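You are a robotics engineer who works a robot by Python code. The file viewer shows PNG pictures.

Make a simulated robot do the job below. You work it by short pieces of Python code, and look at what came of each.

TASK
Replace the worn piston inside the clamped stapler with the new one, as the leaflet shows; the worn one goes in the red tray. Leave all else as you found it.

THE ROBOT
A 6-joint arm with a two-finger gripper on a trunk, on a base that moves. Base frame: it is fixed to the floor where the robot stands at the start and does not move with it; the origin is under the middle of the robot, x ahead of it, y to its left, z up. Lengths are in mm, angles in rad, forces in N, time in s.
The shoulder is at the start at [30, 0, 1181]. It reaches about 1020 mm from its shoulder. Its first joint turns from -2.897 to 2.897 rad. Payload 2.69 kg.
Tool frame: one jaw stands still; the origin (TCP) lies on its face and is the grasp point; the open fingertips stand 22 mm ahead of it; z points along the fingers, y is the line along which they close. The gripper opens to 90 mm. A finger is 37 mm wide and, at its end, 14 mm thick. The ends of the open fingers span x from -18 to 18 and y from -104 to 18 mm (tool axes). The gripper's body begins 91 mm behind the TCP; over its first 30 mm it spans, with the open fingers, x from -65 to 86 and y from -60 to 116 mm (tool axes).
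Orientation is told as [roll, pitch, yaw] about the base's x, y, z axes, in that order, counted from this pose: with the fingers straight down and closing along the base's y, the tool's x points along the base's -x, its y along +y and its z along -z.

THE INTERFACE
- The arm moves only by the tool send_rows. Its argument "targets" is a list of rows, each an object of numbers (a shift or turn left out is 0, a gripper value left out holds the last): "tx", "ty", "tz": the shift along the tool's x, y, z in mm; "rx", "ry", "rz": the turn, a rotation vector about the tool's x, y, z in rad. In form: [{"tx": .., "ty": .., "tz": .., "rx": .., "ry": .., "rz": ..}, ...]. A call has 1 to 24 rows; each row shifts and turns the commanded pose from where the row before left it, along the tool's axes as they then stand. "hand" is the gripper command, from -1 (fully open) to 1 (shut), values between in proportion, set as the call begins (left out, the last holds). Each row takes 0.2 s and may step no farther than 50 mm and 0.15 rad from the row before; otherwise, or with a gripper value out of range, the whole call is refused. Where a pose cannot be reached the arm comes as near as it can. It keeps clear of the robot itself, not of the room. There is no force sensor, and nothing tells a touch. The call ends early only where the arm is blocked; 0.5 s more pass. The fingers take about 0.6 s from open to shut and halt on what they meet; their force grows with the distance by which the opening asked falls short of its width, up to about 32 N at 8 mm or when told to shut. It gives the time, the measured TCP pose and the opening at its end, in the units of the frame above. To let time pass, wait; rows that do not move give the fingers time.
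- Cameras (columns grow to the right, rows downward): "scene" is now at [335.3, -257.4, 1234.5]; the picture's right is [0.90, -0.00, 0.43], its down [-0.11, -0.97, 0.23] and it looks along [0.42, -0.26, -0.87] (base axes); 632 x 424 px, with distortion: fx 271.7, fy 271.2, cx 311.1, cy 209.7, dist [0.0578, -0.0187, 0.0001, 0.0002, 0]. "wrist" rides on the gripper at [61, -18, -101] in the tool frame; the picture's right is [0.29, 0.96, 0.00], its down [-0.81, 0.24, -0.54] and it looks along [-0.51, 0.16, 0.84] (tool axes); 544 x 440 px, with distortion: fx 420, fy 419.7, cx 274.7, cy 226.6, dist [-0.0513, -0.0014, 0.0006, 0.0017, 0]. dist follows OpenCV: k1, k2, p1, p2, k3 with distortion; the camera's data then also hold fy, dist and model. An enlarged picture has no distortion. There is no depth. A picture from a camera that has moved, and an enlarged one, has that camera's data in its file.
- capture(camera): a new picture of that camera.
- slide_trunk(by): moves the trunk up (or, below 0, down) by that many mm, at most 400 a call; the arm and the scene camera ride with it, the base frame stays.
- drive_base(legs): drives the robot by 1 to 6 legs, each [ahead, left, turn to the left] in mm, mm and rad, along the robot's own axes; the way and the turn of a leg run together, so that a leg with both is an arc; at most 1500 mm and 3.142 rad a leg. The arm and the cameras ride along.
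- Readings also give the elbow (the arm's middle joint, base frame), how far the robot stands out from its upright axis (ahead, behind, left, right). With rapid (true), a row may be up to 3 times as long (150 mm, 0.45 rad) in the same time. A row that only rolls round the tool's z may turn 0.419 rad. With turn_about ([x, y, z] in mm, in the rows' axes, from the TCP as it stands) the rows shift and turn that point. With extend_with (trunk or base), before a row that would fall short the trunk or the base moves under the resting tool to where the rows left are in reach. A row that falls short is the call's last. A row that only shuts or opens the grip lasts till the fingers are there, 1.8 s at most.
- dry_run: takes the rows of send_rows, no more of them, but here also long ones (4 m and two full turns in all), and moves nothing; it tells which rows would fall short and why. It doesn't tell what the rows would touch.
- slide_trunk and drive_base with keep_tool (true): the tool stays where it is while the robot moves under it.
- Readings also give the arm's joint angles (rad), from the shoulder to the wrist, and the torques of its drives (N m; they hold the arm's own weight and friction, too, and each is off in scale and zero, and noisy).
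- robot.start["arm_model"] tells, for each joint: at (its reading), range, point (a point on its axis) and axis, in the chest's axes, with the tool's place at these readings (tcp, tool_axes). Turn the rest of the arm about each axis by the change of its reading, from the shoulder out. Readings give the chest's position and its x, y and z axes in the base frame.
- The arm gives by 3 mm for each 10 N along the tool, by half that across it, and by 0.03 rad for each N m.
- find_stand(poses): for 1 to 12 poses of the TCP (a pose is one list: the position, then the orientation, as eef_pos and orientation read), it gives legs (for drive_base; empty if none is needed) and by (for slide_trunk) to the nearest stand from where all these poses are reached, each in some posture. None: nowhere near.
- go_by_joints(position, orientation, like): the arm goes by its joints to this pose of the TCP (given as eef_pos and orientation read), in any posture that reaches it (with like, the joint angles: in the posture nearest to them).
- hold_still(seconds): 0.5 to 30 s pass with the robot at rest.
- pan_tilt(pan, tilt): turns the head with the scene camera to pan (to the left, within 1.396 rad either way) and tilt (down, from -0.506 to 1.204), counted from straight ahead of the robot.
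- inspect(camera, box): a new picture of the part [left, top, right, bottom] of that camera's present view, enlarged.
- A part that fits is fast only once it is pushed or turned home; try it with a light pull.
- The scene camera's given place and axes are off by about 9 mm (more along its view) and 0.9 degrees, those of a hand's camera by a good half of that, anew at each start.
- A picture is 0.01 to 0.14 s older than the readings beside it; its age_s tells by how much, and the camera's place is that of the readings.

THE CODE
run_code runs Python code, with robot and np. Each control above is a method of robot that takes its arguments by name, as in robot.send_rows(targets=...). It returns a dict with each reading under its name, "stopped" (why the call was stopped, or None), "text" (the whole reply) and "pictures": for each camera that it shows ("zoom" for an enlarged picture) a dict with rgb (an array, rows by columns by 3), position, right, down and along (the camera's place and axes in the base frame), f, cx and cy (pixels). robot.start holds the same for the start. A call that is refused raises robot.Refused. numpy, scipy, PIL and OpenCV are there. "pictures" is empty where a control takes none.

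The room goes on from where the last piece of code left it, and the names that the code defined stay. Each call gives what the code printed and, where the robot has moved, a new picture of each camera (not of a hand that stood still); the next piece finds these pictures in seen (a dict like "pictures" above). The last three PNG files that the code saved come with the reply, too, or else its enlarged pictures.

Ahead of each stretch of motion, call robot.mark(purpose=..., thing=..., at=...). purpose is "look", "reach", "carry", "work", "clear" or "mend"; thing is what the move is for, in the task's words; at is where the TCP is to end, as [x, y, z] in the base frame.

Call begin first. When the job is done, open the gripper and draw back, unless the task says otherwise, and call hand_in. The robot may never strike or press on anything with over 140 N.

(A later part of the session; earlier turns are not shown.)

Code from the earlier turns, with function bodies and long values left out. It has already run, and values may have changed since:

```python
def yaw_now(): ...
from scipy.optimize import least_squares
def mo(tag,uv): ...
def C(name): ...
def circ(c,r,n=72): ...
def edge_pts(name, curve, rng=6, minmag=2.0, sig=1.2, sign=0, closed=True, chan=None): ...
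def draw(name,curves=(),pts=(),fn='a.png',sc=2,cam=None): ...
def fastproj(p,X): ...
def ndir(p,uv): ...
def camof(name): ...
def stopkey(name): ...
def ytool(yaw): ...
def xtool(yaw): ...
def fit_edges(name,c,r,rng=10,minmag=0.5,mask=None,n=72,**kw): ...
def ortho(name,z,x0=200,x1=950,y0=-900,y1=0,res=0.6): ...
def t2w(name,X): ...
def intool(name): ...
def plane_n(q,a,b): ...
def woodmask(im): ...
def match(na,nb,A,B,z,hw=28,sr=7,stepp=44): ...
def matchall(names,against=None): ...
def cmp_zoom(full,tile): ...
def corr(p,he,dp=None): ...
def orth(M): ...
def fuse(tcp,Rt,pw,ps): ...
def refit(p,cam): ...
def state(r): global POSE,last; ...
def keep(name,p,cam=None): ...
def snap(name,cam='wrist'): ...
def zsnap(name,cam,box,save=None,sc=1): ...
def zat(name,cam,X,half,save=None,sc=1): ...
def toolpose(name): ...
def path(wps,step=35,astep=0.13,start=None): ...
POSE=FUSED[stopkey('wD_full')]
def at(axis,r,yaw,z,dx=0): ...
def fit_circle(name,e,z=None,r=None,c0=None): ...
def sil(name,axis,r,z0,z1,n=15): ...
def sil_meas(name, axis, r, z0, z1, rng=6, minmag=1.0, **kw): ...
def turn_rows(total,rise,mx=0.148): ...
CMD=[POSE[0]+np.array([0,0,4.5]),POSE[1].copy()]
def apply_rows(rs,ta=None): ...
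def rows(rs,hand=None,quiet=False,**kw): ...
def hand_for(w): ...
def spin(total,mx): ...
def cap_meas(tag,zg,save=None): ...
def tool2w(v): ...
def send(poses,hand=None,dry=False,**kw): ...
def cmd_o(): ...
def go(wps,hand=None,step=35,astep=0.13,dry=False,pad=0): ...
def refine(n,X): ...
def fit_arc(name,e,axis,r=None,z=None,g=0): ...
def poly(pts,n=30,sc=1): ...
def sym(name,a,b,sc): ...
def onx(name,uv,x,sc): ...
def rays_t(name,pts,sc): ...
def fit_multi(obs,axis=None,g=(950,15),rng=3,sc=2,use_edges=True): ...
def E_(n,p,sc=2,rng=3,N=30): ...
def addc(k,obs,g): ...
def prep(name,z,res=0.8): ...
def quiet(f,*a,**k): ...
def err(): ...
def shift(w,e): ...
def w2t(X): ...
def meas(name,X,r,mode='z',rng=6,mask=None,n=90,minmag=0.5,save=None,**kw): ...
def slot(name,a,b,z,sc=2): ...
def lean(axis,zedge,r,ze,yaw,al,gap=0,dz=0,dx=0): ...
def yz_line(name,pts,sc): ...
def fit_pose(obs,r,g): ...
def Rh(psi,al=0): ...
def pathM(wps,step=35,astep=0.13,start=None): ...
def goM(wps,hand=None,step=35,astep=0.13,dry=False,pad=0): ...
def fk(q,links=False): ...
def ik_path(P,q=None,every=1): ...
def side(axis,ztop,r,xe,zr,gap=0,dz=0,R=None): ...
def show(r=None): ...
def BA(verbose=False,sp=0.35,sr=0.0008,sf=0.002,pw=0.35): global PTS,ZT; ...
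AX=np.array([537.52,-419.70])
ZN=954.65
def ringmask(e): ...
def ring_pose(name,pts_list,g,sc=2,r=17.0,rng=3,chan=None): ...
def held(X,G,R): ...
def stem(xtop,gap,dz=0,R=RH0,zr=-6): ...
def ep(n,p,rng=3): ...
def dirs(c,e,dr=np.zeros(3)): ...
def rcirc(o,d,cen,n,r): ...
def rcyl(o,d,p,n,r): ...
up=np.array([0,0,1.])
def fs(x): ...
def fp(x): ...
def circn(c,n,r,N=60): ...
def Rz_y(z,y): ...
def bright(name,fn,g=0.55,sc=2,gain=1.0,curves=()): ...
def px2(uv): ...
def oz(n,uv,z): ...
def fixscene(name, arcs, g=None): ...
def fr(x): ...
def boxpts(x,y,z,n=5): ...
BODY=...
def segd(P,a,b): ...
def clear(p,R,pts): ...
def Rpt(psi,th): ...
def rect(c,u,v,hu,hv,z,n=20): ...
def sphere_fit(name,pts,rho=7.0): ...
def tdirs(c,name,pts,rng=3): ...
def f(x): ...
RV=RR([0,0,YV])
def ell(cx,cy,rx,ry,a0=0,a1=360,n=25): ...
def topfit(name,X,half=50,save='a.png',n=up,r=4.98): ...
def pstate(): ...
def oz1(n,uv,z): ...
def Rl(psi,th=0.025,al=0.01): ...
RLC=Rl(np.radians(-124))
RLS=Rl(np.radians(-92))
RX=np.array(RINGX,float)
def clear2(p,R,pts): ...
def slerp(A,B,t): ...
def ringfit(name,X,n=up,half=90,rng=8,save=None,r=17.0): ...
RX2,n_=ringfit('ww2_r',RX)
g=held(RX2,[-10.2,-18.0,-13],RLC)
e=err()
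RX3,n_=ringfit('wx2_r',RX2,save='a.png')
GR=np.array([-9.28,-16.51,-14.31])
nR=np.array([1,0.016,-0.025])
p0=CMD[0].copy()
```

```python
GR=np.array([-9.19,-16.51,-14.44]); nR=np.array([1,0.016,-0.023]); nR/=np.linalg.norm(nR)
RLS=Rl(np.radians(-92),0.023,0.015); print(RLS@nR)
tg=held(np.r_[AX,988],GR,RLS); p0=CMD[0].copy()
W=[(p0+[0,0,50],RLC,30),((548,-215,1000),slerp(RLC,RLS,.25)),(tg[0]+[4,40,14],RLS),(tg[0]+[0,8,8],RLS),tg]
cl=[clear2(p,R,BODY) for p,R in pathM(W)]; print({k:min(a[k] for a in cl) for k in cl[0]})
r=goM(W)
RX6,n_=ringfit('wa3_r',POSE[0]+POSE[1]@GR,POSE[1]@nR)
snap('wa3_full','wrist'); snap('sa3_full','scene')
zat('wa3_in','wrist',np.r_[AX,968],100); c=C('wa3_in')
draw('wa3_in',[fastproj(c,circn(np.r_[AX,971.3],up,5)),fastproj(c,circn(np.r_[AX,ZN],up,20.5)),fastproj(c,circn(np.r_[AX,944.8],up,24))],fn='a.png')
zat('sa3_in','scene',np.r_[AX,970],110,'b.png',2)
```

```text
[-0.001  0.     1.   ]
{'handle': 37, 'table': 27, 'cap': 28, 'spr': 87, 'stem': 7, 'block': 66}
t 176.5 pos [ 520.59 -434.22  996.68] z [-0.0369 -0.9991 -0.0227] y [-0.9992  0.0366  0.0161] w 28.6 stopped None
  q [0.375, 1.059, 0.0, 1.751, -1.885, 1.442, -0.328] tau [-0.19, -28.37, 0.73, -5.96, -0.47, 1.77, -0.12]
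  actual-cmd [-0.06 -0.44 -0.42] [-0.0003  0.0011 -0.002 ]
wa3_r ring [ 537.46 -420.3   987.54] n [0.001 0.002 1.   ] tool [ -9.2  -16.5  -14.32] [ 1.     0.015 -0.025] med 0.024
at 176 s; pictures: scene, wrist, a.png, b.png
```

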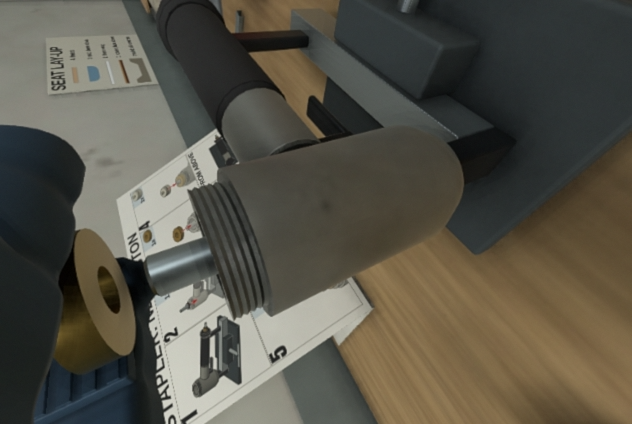

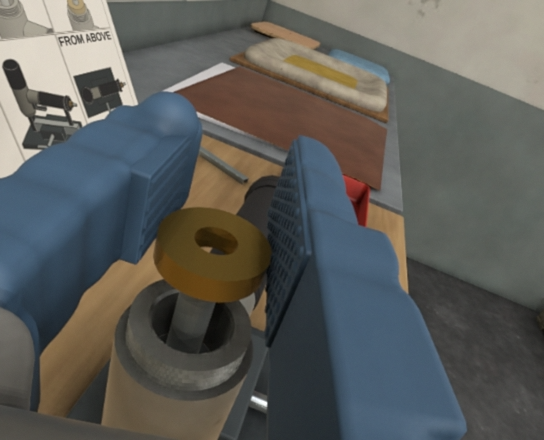

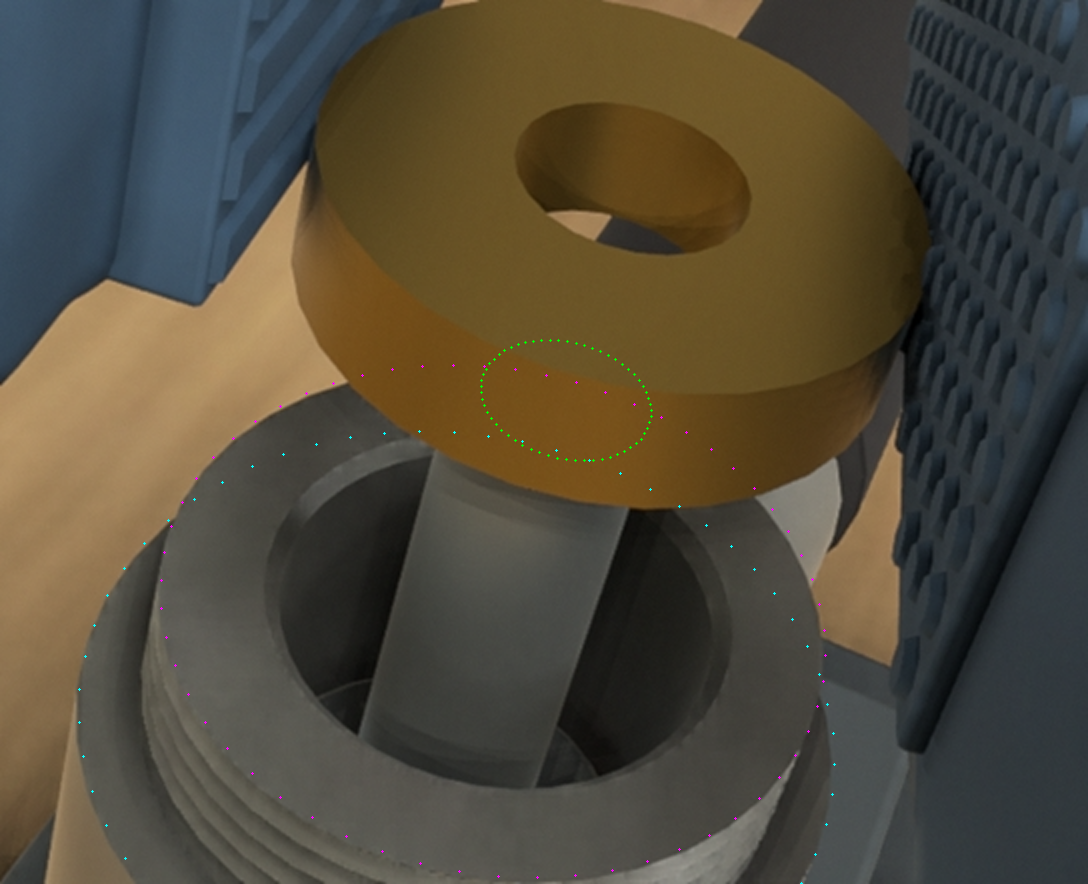

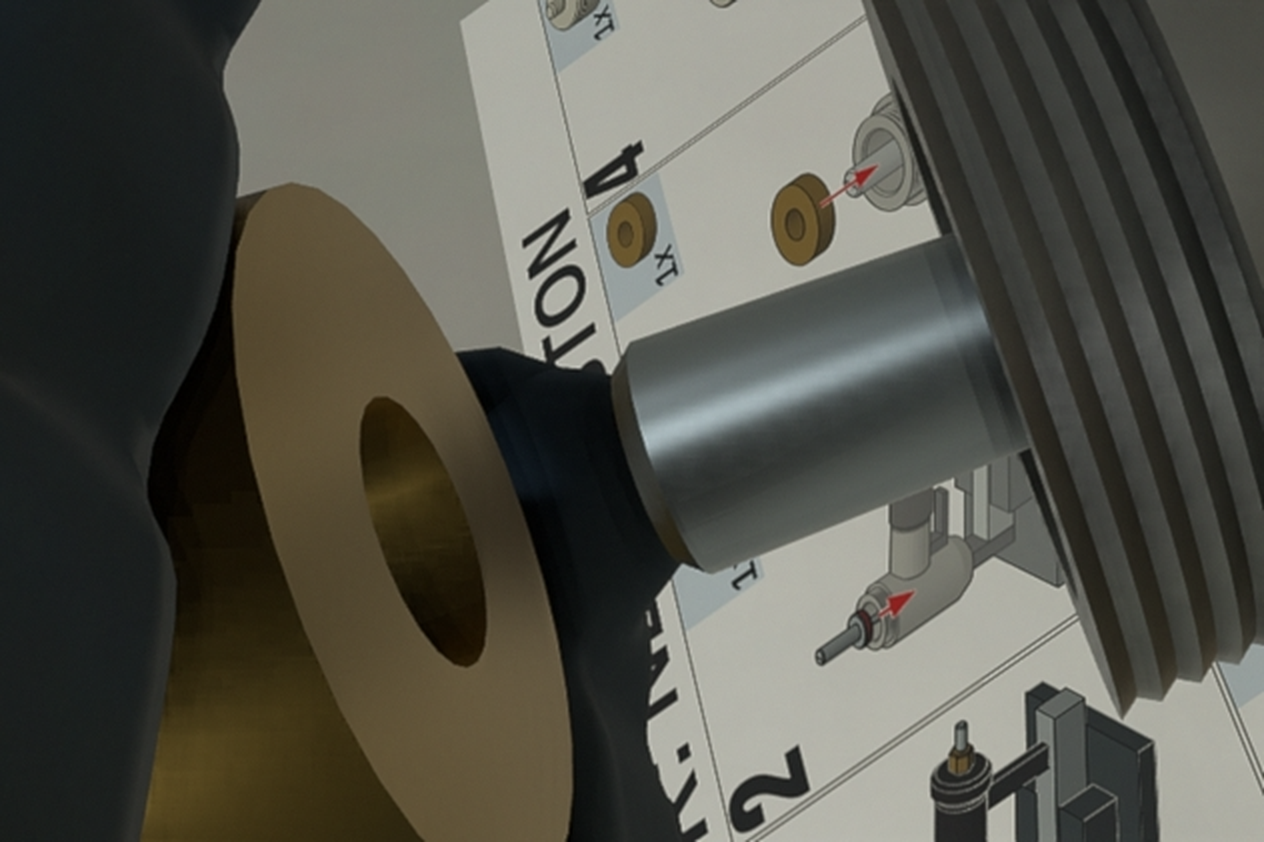

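```python
c=C('wa3_in'); o=c['position']
eo=np.vstack([ep('wa3_in',p,2) for p in [[(330,386),(260,418),(205,470),(172,530),(158,600)],[(765,505),(800,560),(820,630),(820,690)]]])
ec=ep('wa3_in',[(400,438),(340,462),(292,510),(267,575),(275,650),(320,715)],2); eb=ep('wa3_in',[(380,750),(450,778),(530,788)],2)
es=ep('wa3_in',[(165,532),(115,590),(84,660),(80,740),(105,830)],2); es=np.vstack([es,ep('wa3_in',[(826,720),(832,790),(815,865)],2)])
f=lambda x:np.r_[rcirc(o,dirs(c,eo),x,up,20.5),rcirc(o,dirs(c,es),x-[0,0,ZN-944.8],up,24)]
s=least_squares(f,np.r_[AX,ZN],loss='soft_l1',f_scale=.05); NK=s.x; print('neck',NK.round(2),np.sqrt(np.mean(s.fun**2)).round(3))
w1=ep('wa3_in',[(431,460),(398,590),(362,725)],2); w2=ep('wa3_in',[(624,520),(582,650),(541,780)],2)
s=least_squares(lambda x:rcyl(o,dirs(c,np.vstack([w1,w2])),np.r_[x,960],up,6.0),AX,loss='soft_l1',f_scale=.05); print('stem',s.x.round(2),np.sqrt(np.mean(s.fun**2)).round(3))
print('ring',RX6.round(2))
# head camera: ring's underside as the reference, then the stem
cs=C('sa3_in'); RB=RX6-8*n_
e1=np.vstack([ep('sa3_in',p,2) for p in [[(250,210),(234,290),(245,420),(285,570),(345,715),(410,825)],[(320,195),(385,255),(440,330)],[(470,375),(520,495),(558,630),(572,760)]]])
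e2=ep('sa3_in',[(378,398),(360,440),(372,520),(405,600),(445,655),(472,665),(487,620),(475,540),(442,460),(405,408)],2)
def f(x): return np.r_[rcirc(cs['position']+x[3:],dirs(cs,e1,x[:3]),RB,n_,17),rcirc(cs['position']+x[3:],dirs(cs,e2,x[:3]),RB,n_,6.55),x[3:]*.1,x[:3]*10]
s=least_squares(f,np.zeros(6),loss='soft_l1',f_scale=.1); D=s.x; print(D.round(4),np.sqrt(np.mean(s.fun**2)).round(3)); os_=cs['position']+D[3:]
s1=ep('sa3_in',[(645,338),(790,291),(935,242)],2); s2=ep('sa3_in',[(725,567),(870,511),(1015,455)],2); s3=ep('sa3_in',[(627,365),(630,410),(648,470),(675,530),(700,565)],2)
s=least_squares(lambda x:rcyl(os_,dirs(cs,np.vstack([s1,s2]),D[:3]),np.r_[x,960],up,6.0),AX,loss='soft_l1',f_scale=.05); print('stem from head cam',s.x.round(2)); ST=s.x
s=least_squares(lambda x:np.r_[rcyl(os_,dirs(cs,np.vstack([s1,s2]),D[:3]),np.r_[x,960],up,6.0),rcyl(o,dirs(c,np.vstack([w1,w2])),np.r_[x,960],up,6.0)],AX,loss='soft_l1',f_scale=.05); print('both',s.x.round(2)); ST=s.x
for uv in [(629,341),(712,573)]:
    d=dirs(cs,px2([uv]),D[:3])[0]; tt=((ST-os_[:2])@d[:2])/(d[:2]@d[:2]); print('chamfer foot z',(os_+tt*d)[2].round(2))
for uv in [(1124,716)]:
    d=dirs(cs,px2([uv]),D[:3])[0]; tt=((NK[:2]-os_[:2])@d[:2])/(d[:2]@d[:2]); print('neck top z',(os_+tt*d)[2].round(2))
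```

```text
neck [ 537.6  -419.61  954.26] 0.064
stem [ 538.16 -419.05] 0.012
ring [ 537.46 -420.3   987.54]
[-0.0023 -0.0065 -0.0103 -1.1707 -0.351  -0.0615] 0.082
stem from head cam [ 537.5  -419.05]
both [ 538.1 -419.7]
chamfer foot z 969.16
chamfer foot z 969.12
neck top z 953.68
at 176 s; pictures: none, as the robot has not moved
```

```python
ST=np.array([538.1,-419.45]); p0=CMD[0].copy()
robot.mark(purpose='work',thing='brass ring',at=list(map(float,held(np.r_[AX,962.65],GR,RLS)[0])))
dxy=ST-RX6[:2]
r=goM([(p0+np.r_[dxy,-3],RLS),(p0+np.r_[dxy,-8],RLS)])
RX7,n_=ringfit('wb3_r',POSE[0]+POSE[1]@GR,POSE[1]@nR)
zat('wb3_in','wrist',np.r_[AX,966],100); c=C('wb3_in')
draw('wb3_in',[fastproj(c,circn(np.r_[ST,970.6],up,5)),fastproj(c,circn(NK,up,20.5)),fastproj(c,circn(NK-[0,0,9.85],up,24))],fn='a.png')
zat('sb3_in','scene',np.r_[AX,970],90,'b.png',2)
```

```text
t 177.1 pos [ 521.52 -432.76  989.98] z [-0.037  -0.9991 -0.0211] y [-0.9992  0.0367  0.0153] w 28.6 stopped None
  q [0.372, 1.073, 0.0, 1.742, -1.883, 1.447, -0.321] tau [0.32, -27.92, 0.65, -6.34, -0.62, 1.83, -0.09]
  actual-cmd [0.23 0.16 0.88] [-0.0019  0.0004 -0.0021]
wb3_r ring [ 538.4  -418.86  980.83] n [0.001 0.004 1.   ] tool [ -9.2  -16.5  -14.32] [ 1.     0.015 -0.025] med 0.022
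at 177 s; pictures: scene, wrist, a.png, b.png
```

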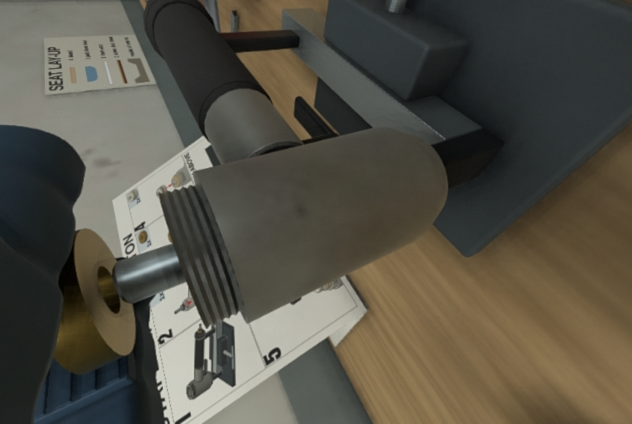

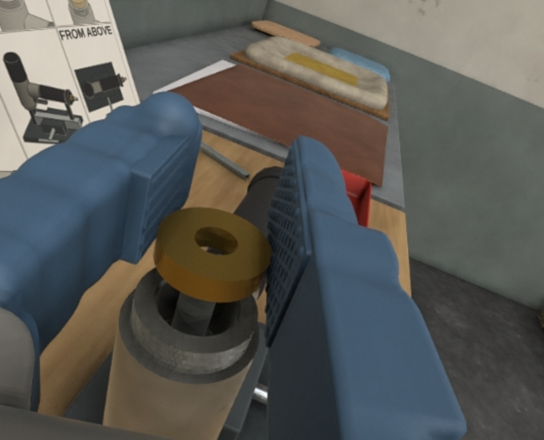

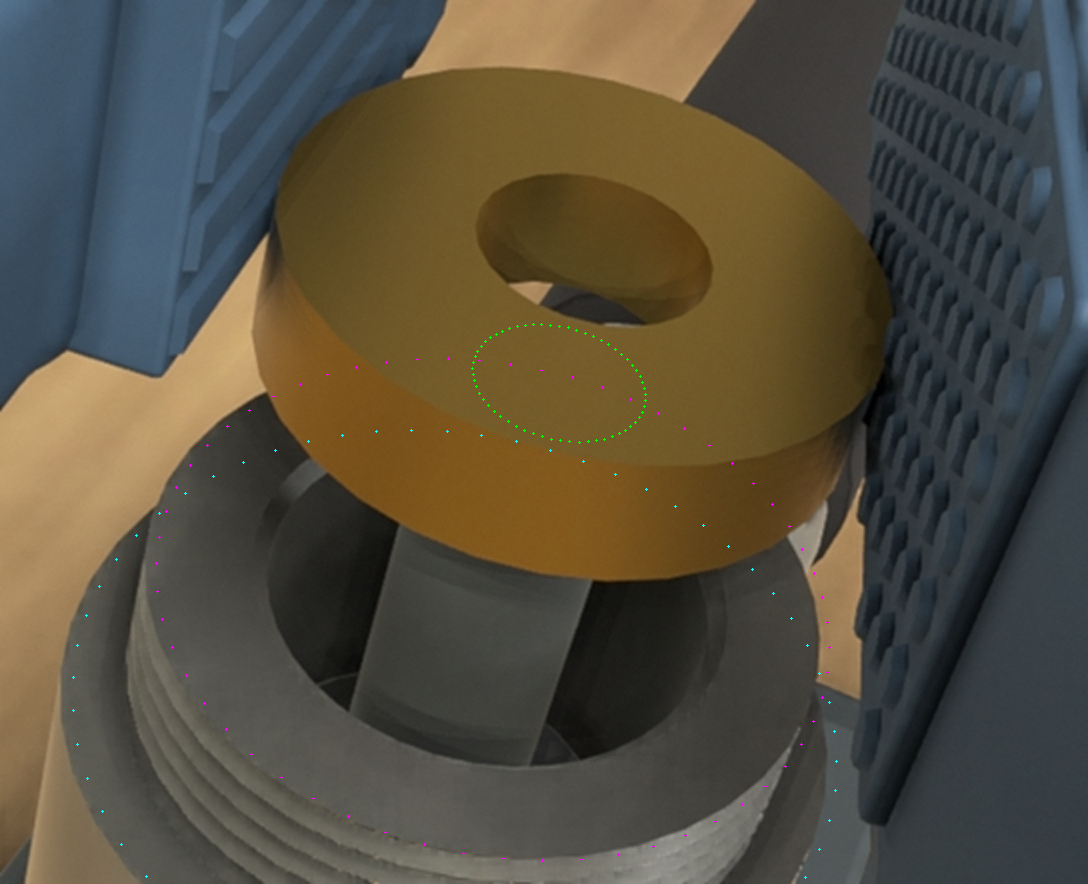

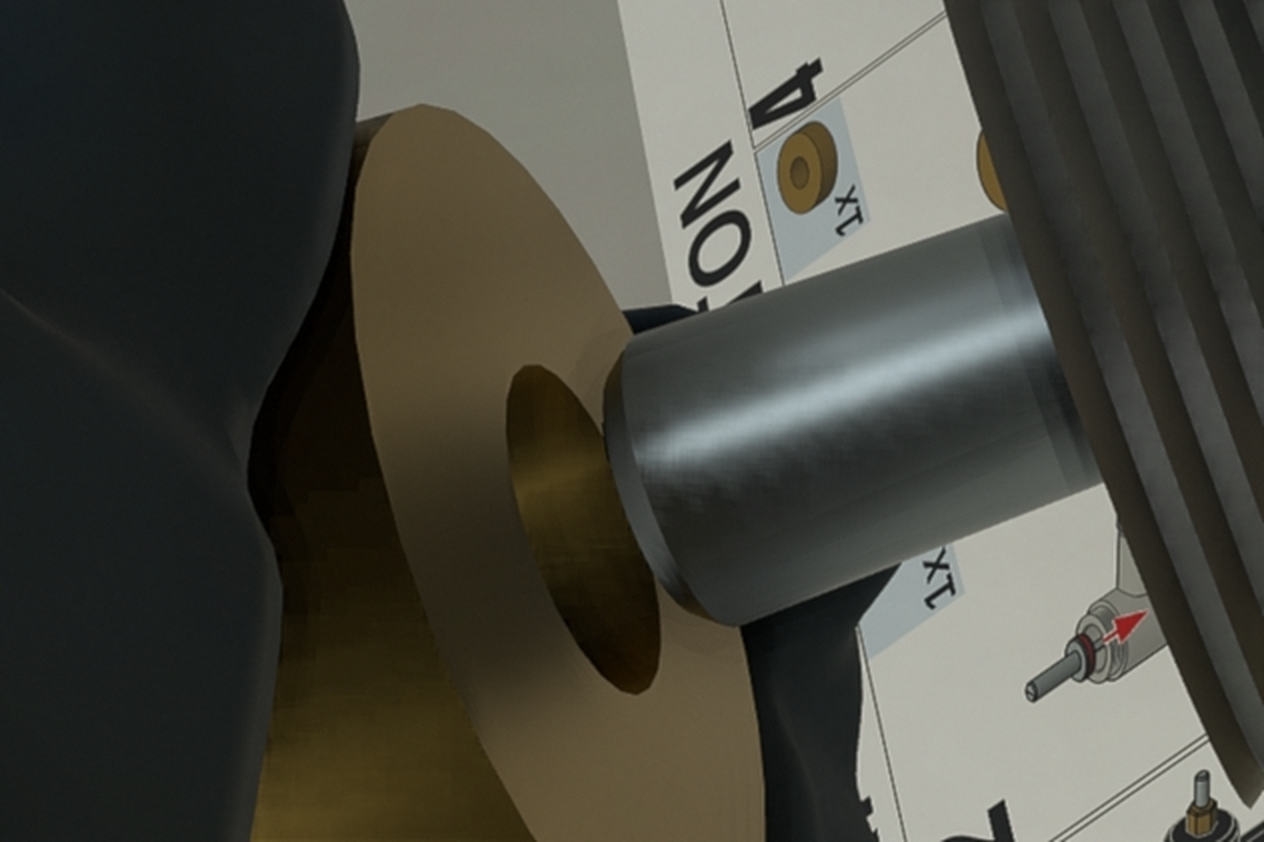

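```python
c=C('wb3_in'); o=c['position']
w1=ep('wb3_in',[(396,535),(374,620),(352,700)],2); w2=ep('wb3_in',[(589,590),(560,675),(533,756)],2)
cs=C('sb3_in'); RB=RX7-8*n_
e1=np.vstack([ep('sb3_in',p,2) for p in [[(380,130),(356,200),(353,300),(378,460),(425,610),(480,745),(525,830)],[(440,108),(500,150),(560,220),(620,310)],[(745,640),(760,730),(765,820)]]])
e2=np.vstack([ep('sb3_in',p,2) for p in [[(590,412),(560,378),(530,365),(510,390),(508,450),(530,545),(570,630),(610,682),(640,692),(660,655),(657,595)]]])
def f(x): return np.r_[rcirc(cs['position']+x[3:],dirs(cs,e1,x[:3]),RB,n_,17),rcirc(cs['position']+x[3:],dirs(cs,e2,x[:3]),RB,n_,6.55),x[3:]*.1,x[:3]*10]
s=least_squares(f,np.zeros(6),loss='soft_l1',f_scale=.1); D=s.x; print(D.round(4),np.sqrt(np.mean(s.fun**2)).round(3)); os_=cs['position']+D[3:]
s1=ep('sb3_in',[(705,311),(850,264),(990,218)],2); s2=ep('sb3_in',[(760,619),(920,557),(1085,492)],2)
s=least_squares(lambda x:np.r_[rcyl(os_,dirs(cs,np.vstack([s1,s2]),D[:3]),np.r_[x,960],up,6.0),rcyl(o,dirs(c,np.vstack([w1,w2])),np.r_[x,960],up,6.0)],AX,loss='soft_l1',f_scale=.05); print('stem',s.x.round(2),'ring bottom',RB.round(2)); ST=s.x
```

```text
[ 0.0014 -0.0032 -0.011  -0.547  -0.9844  0.6365] 0.068
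stem [ 538.75 -419.8 ] ring bottom [ 538.4  -418.89  972.83]
at 177 s; pictures: none, as the robot has not moved
```

```python
p0=CMD[0].copy(); dxy=np.array([0.35,-0.8])
r=goM([(p0+np.r_[dxy,-1],RLS),(p0+np.r_[dxy,-4],RLS),(p0+np.r_[dxy,-8],RLS),(p0+np.r_[dxy,-14],RLS)])
X=POSE[0]+POSE[1]@GR; print(X)
zat('wc3_in','wrist',np.r_[AX,962],100,'a.png',2)
zat('sc3_in','scene',np.r_[AX,960],110,'b.png',2)
```

```text
t 178.3 pos [ 521.46 -433.46  975.97] z [-0.0374 -0.9991 -0.0214] y [-0.9992  0.0371  0.0148] w 28.6 stopped None
  q [0.372, 1.107, 0.0, 1.723, -1.885, 1.45, -0.309] tau [-0.18, -28.78, 0.59, -5.56, -0.41, 1.68, -0.17]
  actual-cmd [-0.17  0.26  0.86] [-0.0016 -0.0001 -0.0025]
[ 538.3711 -419.446   966.8441]
at 178 s; pictures: scene, wrist, a.png, b.png
```

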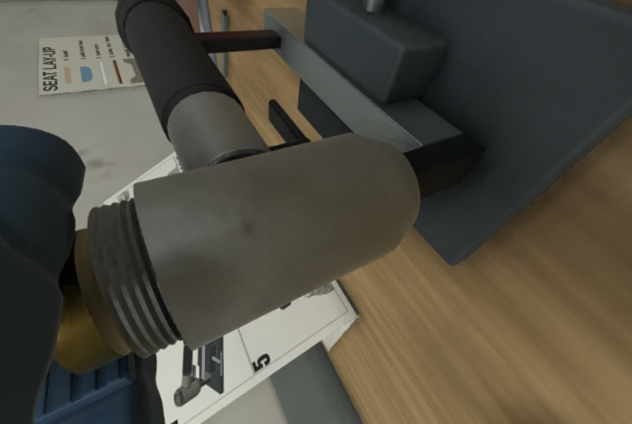

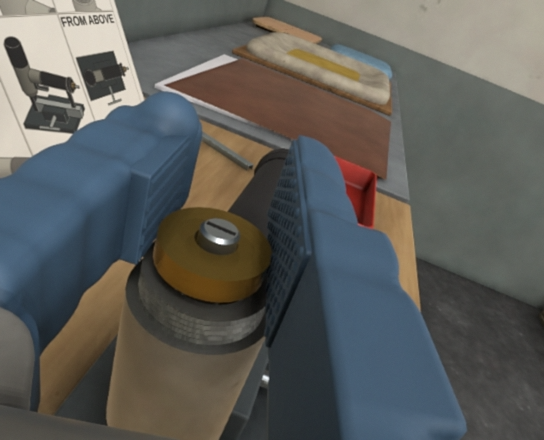

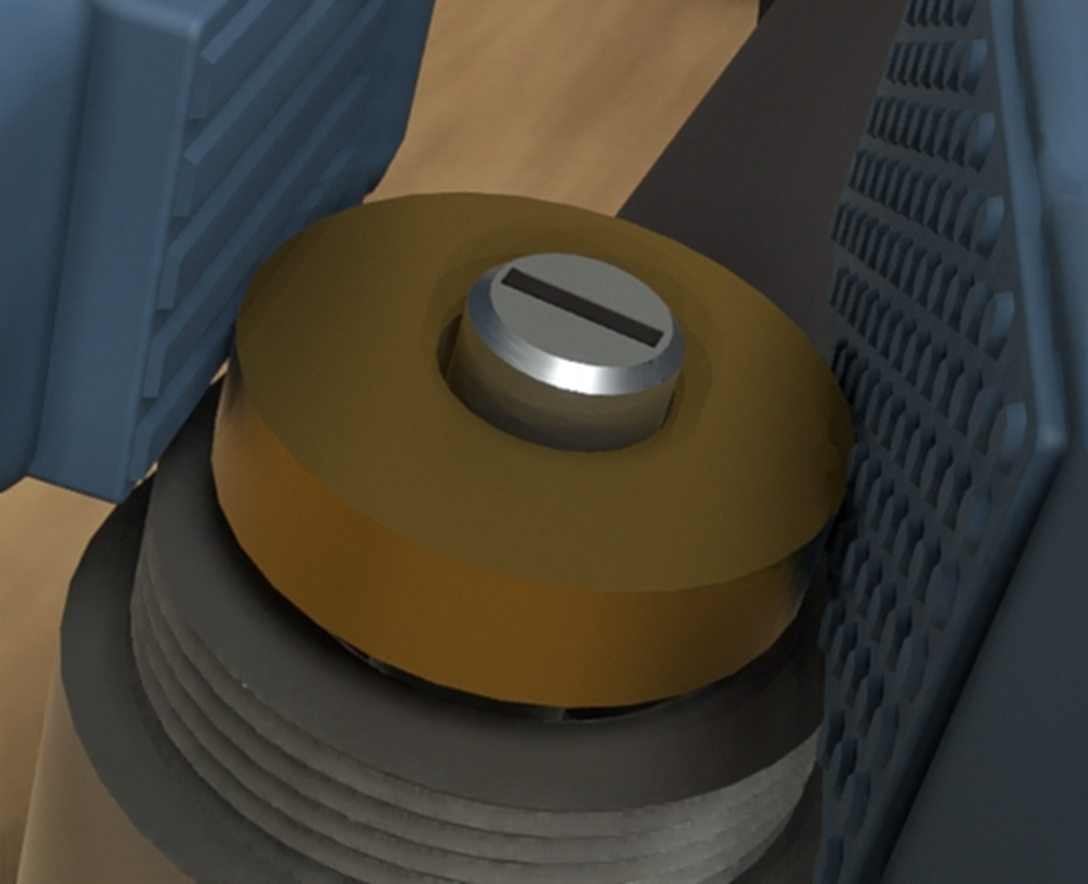

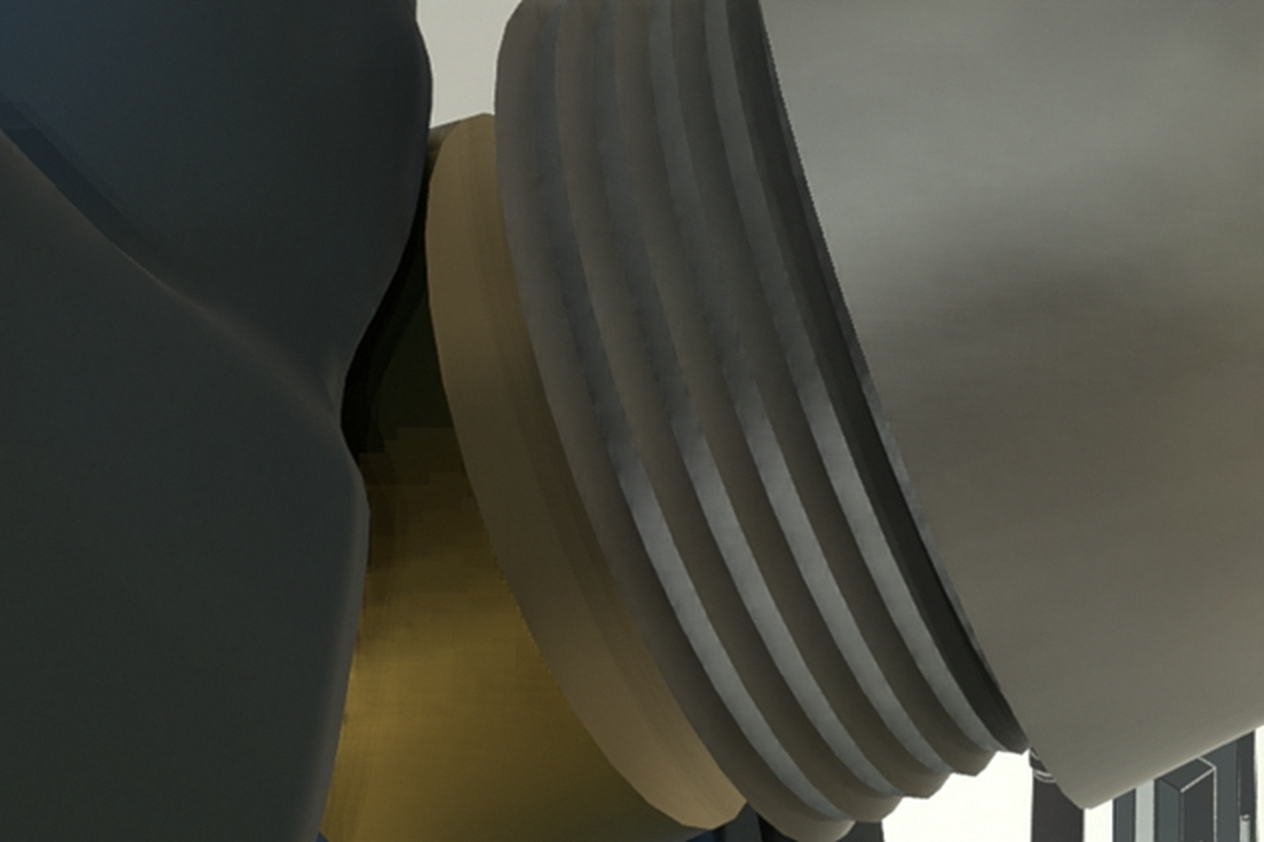

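```python
p0=CMD[0].copy()
r=goM([(p0+[-0.4,0,-3],RLS),(p0+[-0.5,0,-5.3],RLS)])
print(POSE[0]+POSE[1]@GR)
robot.mark(purpose='clear',thing='brass ring',at=list(map(float,p0+[0,0,30])))
r=rows([{},dict(ty=1.5)],hand=hand_for(40))
RX8,n_=ringfit('wd3_r',np.r_[538,-419.5,962.3],up,save='a.png')
zat('sd3_in','scene',np.r_[AX,960],110,'b.png',2)
```

```text
t 179.2 pos [ 520.75 -433.02  971.54] z [-0.0377 -0.999  -0.0226] y [-0.9992  0.0374  0.0139] w 28.6 stopped None
  q [0.374, 1.117, 0.0, 1.716, -1.887, 1.45, -0.304] tau [-0.33, -25.83, 0.71, -5.36, -0.34, 0.73, -0.1]
  actual-cmd [-0.38  0.7   1.74] [-0.0005 -0.0011 -0.0028]
[ 537.6744 -419.0022  962.4514]
t 180.1 pos [ 519.97 -434.08  970.31] z [-0.0374 -0.999  -0.0237] y [-0.9992  0.0371  0.0136] w 39.7 stopped None
  q [0.375, 1.117, 0.0, 1.721, -1.887, 1.45, -0.3] tau [1.21, -26.52, 0.71, -3.88, 0.31, 1.31, -0.14]
  actual-cmd [ 0.33 -0.41  0.48] [ 0.0007 -0.0015 -0.0026]
wd3_r ring [ 538.12 -420.23  962.59] n [-0.001  0.     1.   ] tool [ -7.82 -17.73 -14.33] [ 1.     0.015 -0.024] med 0.03
at 180 s; pictures: scene, wrist, a.png, b.png
```

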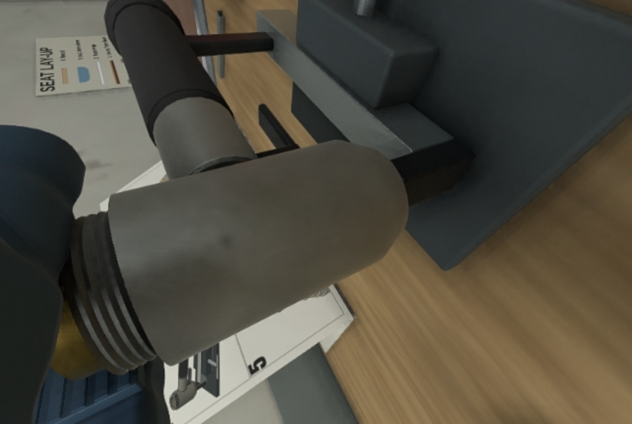

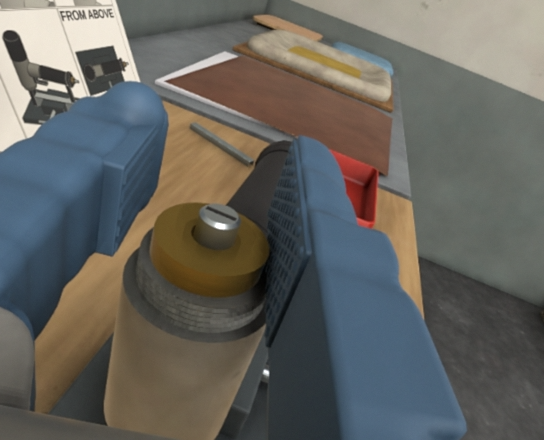

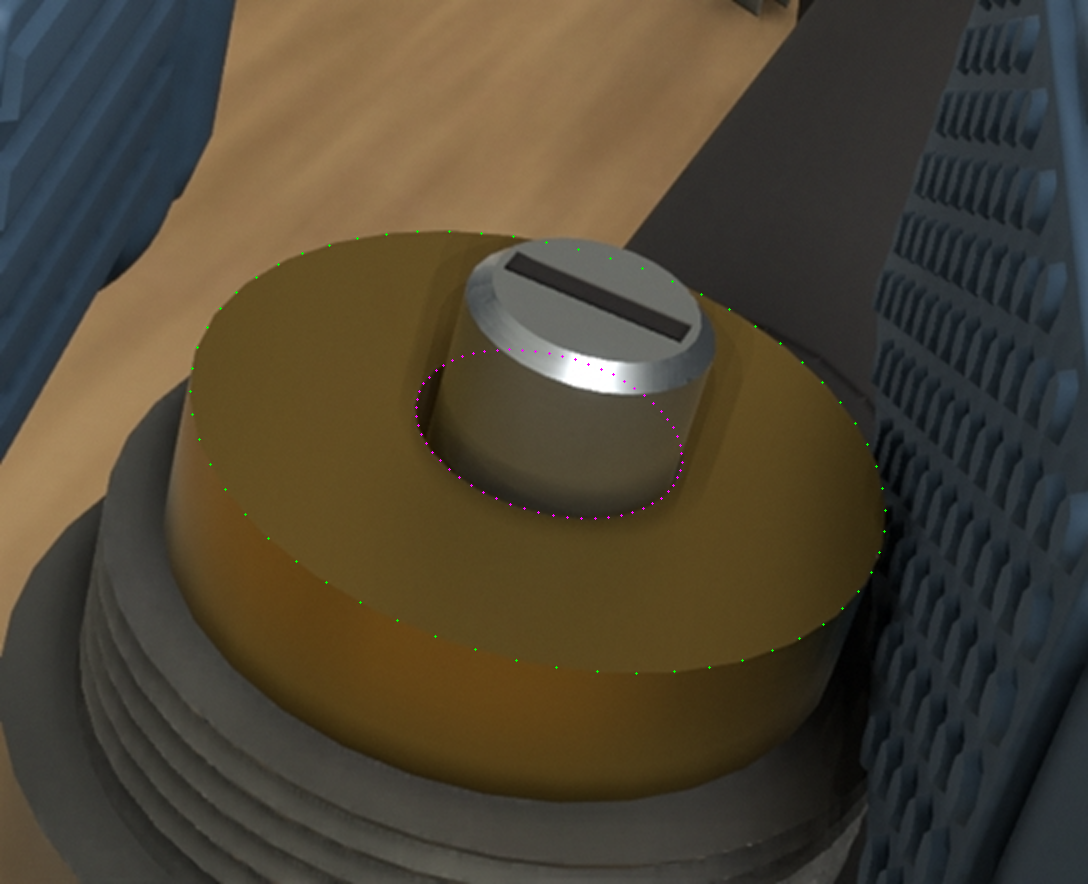

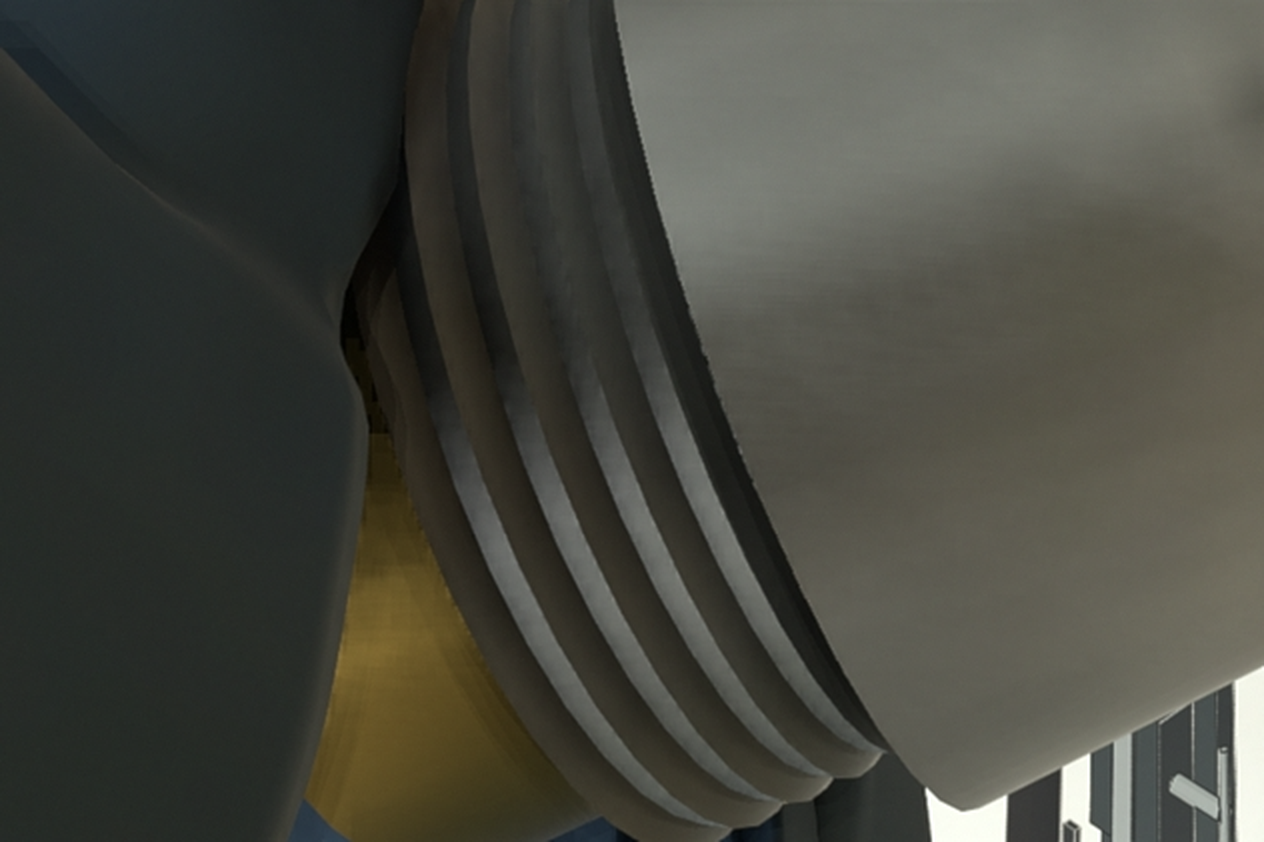

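```python
def protr(name,top2x,ring2x):
    c=C(name); o=c['position']
    et=edge_pts(name,poly(top2x,60,2),rng=2,closed=False,minmag=.3); er=np.vstack([ep(name,p,2) for p in ring2x])
    a=least_squares(lambda x:rcirc(o,dirs(c,er),x,up,17),np.r_[AX,962.6],loss='cauchy',f_scale=.05).x
    b=least_squares(lambda x:rcirc(o,dirs(c,et),x,up,6.0),np.r_[AX,970],loss='cauchy',f_scale=.05)
    b2=least_squares(lambda x:rcirc(o,dirs(c,et),[x[0],a[1],x[1]],up,x[2]),[AX[0],970,6],loss='cauchy',f_scale=.05).x
    print(name,a.round(2),b.x.round(2),(b.x-a).round(2),np.median(np.abs(b.fun)).round(3),'| same y:',(b2[1]-a[2]).round(2),b2[2].round(2))
protr('wd3_r',[(490,255),(468,285),(472,320),(500,355),(550,383),(610,394),(665,388),(702,367),(715,338),(703,305)],[[(510,236),(430,232),(340,243),(260,275),(205,330),(191,395),(212,470),(270,540),(365,605),(480,650),(600,671),(720,665),(820,627),(875,570)],[(720,305),(790,350),(850,415)]])
protr('wu_in',[(520,306),(506,330),(515,358),(548,382),(592,393),(635,389),(660,373),(666,355),(655,333)],[[(515,297),(450,297),(385,317),(345,355),(337,400),(360,455),(420,510),(510,557),(610,580),(700,577),(760,545)],[(680,352),(730,385),(765,425)]])
PV=np.r_[559.6,-267.3,814.9]
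preV=held(PV,[0,-17,36],RV); p0=CMD[0].copy(); yv=CMD[1][:,1]*[1,1,0]
W=[(p0+yv*1.0+[0,0,12],RLS),(p0+yv*1+[0,6,36],RLS),((528,-370,1015),slerp(RLS,RV,.35)),((538,-290,965),slerp(RLS,RV,.85)),(preV[0]+[0,0,50],RV),preV]
P=pathM(W)
for p,R in P: print(p.round(0),clear2(p,R,BODY),clear(p,R,BODY)['neck'])
ik_path(P,every=4)
```

```text
wd3_r [ 538.12 -420.28  962.56] [ 537.8  -421.03  968.99] [-0.32 -0.75  6.43] 0.044 | same y: 6.92 5.95
wu_in [ 536.56 -419.39  962.17] [ 537.19 -421.39  968.06] [ 0.63 -2.    5.89] 0.064 | same y: 7.12 5.88
[ 519. -434.  982.] {'handle': 22, 'table': 92, 'cap': 68, 'spr': 110, 'stem': 0, 'block': 84} 1
[ 519. -428. 1006.] {'handle': 46, 'table': 116, 'cap': 87, 'spr': 132, 'stem': 15, 'block': 101} 25
[ 521. -416. 1008.] {'handle': 45, 'table': 126, 'cap': 105, 'spr': 138, 'stem': 16, 'block': 110} 25
[ 522. -405. 1009.] {'handle': 45, 'table': 138, 'cap': 117, 'spr': 147, 'stem': 14, 'block': 118} 23
[ 524. -393. 1011.] {'handle': 46, 'table': 149, 'cap': 125, 'spr': 159, 'stem': 15, 'block': 128} 25
[ 526. -382. 1013.] {'handle': 50, 'table': 162, 'cap': 135, 'spr': 167, 'stem': 25, 'block': 141} 30
[ 528. -370. 1015.] {'handle': 57, 'table': 175, 'cap': 140, 'spr': 172, 'stem': 37, 'block': 154} 38
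[ 530. -357. 1007.] {'handle': 60, 'table': 177, 'cap': 136, 'spr': 172, 'stem': 43, 'block': 149} 44
[ 531. -343.  998.] {'handle': 65, 'table': 168, 'cap': 136, 'spr': 174, 'stem': 47, 'block': 136} 48
[ 533. -330.  990.] {'handle': 66, 'table': 160, 'cap': 138, 'spr': 179, 'stem': 57, 'block': 124} 50
[ 535. -317.  982.] {'handle': 69, 'table': 152, 'cap': 141, 'spr': 180, 'stem': 70, 'block': 115} 56
[ 536. -303.  973.] {'handle': 77, 'table': 145, 'cap': 129, 'spr': 164, 'stem': 85, 'block': 107} 67
[ 538. -290.  965.] {'handle': 87, 'table': 138, 'cap': 112, 'spr': 149, 'stem': 101, 'block': 101} 79
[ 540. -278.  933.] {'handle': 97, 'table': 108, 'cap': 82, 'spr': 117, 'stem': 86, 'block': 82} 90
[ 543. -267.  901.] {'handle': 76, 'table': 78, 'cap': 56, 'spr': 87, 'stem': 64, 'block': 69} 59
[ 543. -267.  876.] {'handle': 59, 'table': 53, 'cap': 54, 'spr': 72, 'stem': 61, 'block': 55} 46
[ 543. -267.  851.] {'handle': 47, 'table': 28, 'cap': 54, 'spr': 63, 'stem': 61, 'block': 48} 39
0 [ 519. -434.  982.] [ 0.38  1.09  1.73 -1.89  1.44 -0.31] res 0.0 wrist [ 527. -196.  987.]
4 [ 524. -393. 1011.] [ 0.33  0.86  1.84 -1.68  1.13 -0.47] res 0.0 wrist [ 532. -169. 1092.]
8 [ 531. -343.  998.] [ 0.35  0.71  1.84 -1.22  0.76 -0.88] res 0.0 wrist [ 538. -182. 1173.]
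12 [ 538. -290.  965.] [ 0.43  0.71  1.76 -0.37  0.62 -1.67] res 0.0 wrist [ 540. -235. 1197.]
16 [ 543. -267.  851.] [ 0.48  0.93  1.67  0.    0.54 -2.02] res 0.0 wrist [ 543. -267. 1089.]
at 180 s; pictures: none, as the robot has not moved
```

```python
robot.mark(purpose='reach',thing='white valve',at=list(map(float,held(PV,[0,-14,8.3],RV)[0])))
W[2]=((528,-372,1020),slerp(RLS,RV,.33))
r=goM(W,hand=hand_for(42))
snap('we3_full','wrist'); snap('se3_full','scene')
zat('we3_in','wrist',PV,60); c=C('we3_in')
draw('we3_in',[fastproj(c,circn(PV,up,12.98)),fastproj(c,circn(PV+[0,0,7],up,3.3)),fastproj(c,circn(PV-[0,0,14],up,14))],fn='a.png')
```

```text
t 184.0 pos [ 542.86 -266.02  850.74] z [-0.0026 -0.0006 -1.    ] y [-0.9994  0.0336  0.0026] w 42.3 stopped None
  q [0.478, 0.929, 0.0, 1.677, -0.002, 0.534, -2.012] tau [-0.73, -27.7, 0.81, -6.95, -0.01, -0.02, -0.07]
  actual-cmd [ 0.25  0.69 -0.16] [-0.0006  0.0026  0.0011]
at 184 s; pictures: scene, wrist, a.png
```

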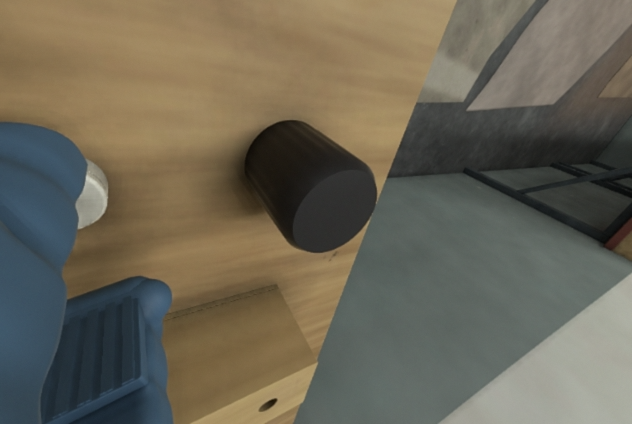

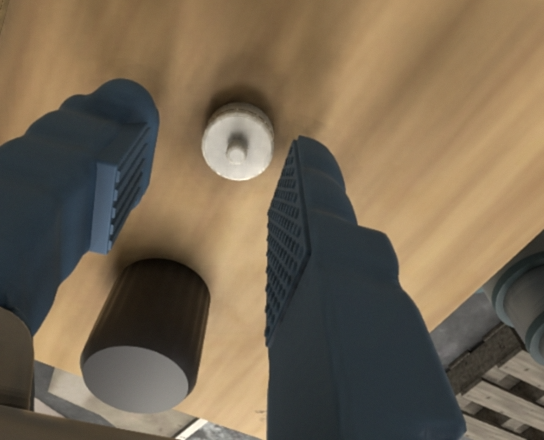

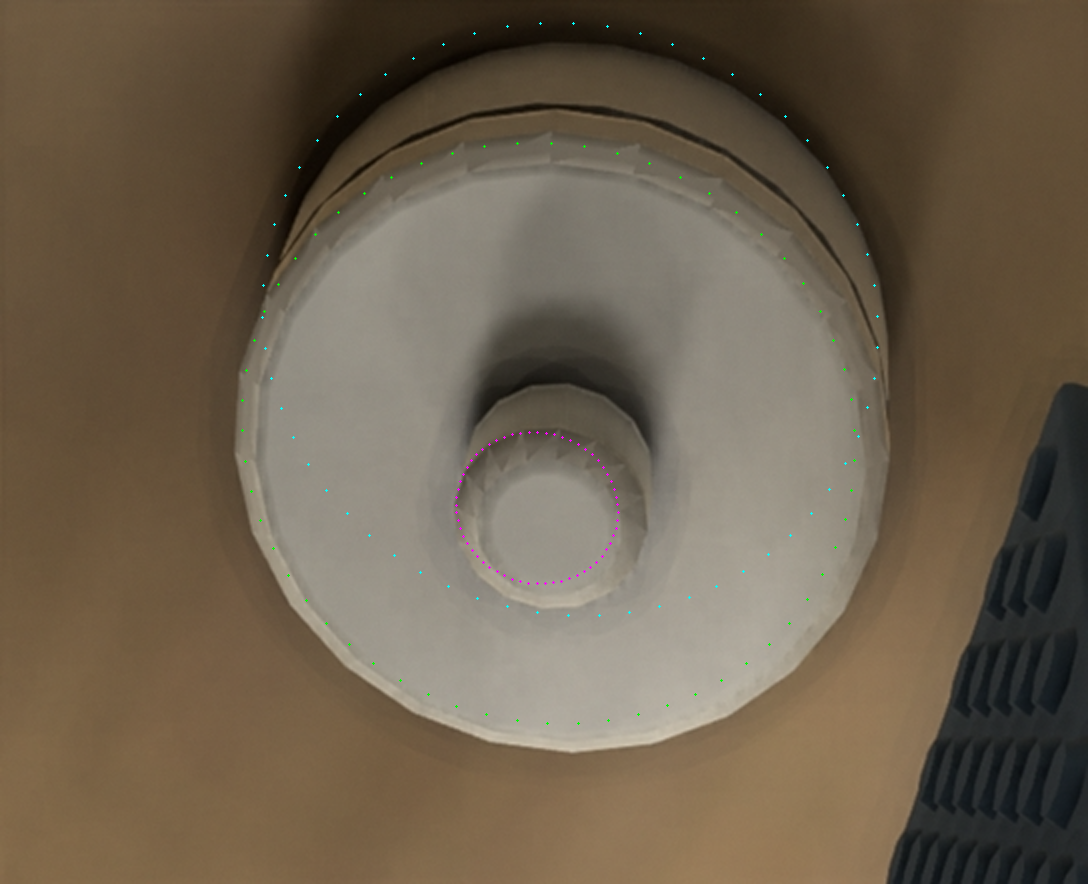

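```python
def valfit(name,X,half=60,n=up,rng=16,save=None,free=True,arc=70):
    zat(name,'wrist',X,half); c=C(name); o=c['position']; t,R=toolpose(name); x=np.array(X,float)
    v=(o-x); v-=n*(v@n); v/=np.linalg.norm(v); w=np.cross(n,v); a=np.radians(np.linspace(-arc,arc,50))
    for k,rg in enumerate((rng,4)):
        far=x-n*1+14*(np.outer(-np.cos(a),v)+np.outer(np.sin(a),w)); near=x-n*14+14*(np.outer(np.cos(a),v)+np.outer(np.sin(a),w))
        e1=edge_pts(name,fastproj(c,far),rng=rg,closed=False,minmag=1); e2=edge_pts(name,fastproj(c,near),rng=rg,closed=False,minmag=1); d1=dirs(c,e1); d2=dirs(c,e2)
        f=lambda y:np.r_[rcirc(o,d1,y-n,n,13.95),rcirc(o,d2,y-14*n,n,13.95)]
        s=least_squares(lambda y:f(np.r_[y,X[2]]),x[:2],loss='cauchy',f_scale=.2 if k==0 else .06); x=np.r_[s.x,X[2]]
    s3=least_squares(f,x,loss='cauchy',f_scale=.06)
    print(name,'valve',x.round(2),'tool',(R.T@(x-t)).round(2),np.median(np.abs(s.fun)).round(3),'| free',s3.x.round(2),(R.T@(s3.x-t)).round(2),np.median(np.abs(s3.fun)).round(3))
    if save: draw(name,[fastproj(c,circn(x,n,12.98)),fastproj(c,circn(x-14*n,n,14)),fastproj(c,circn(x,n,4))],pts=np.vstack([e1,e2]),fn=save)
    return x
PV2=valfit('we3_v',PV+[-.5,.9,0],save='a.png')
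g=held(PV2,[0,-15.0,9.6],RV); e=err()*[0.3,0.3,1]
r=goM([(g[0]-e+RV[:,1]*1.2+[0,0,12],RV),(g[0]-e,RV)])
PV3=valfit('wf3_v',PV2,70,save='b.png')
```

```text
we3_v valve [ 558.95 -266.61  814.9 ] tool [  0.02 -16.2   35.8 ] 0.023 | free [ 558.95 -266.58  814.83] [ -0.01 -16.19  35.87] 0.021
t 185.2 pos [ 543.29 -267.54  825.23] z [ 0.003   0.0007 -1.    ] y [-0.9994  0.0332 -0.003 ] w 42.3 stopped None
  q [0.482, 0.979, 0.0, 1.66, 0.005, 0.497, -2.023] tau [-0.18, -28.05, 0.65, -6.58, -0.02, 0.01, -0.09]
  actual-cmd [-0.59 -1.25  0.57] [ 0.0006 -0.003   0.0016]
wf3_v valve [ 559.33 -267.12  814.9 ] tool [ -0.94 -15.99  10.38] 0.047 | free [ 559.33 -266.95  814.52] [ -1.11 -15.97  10.76] 0.022
at 185 s; pictures: scene, wrist, a.png, b.png
```

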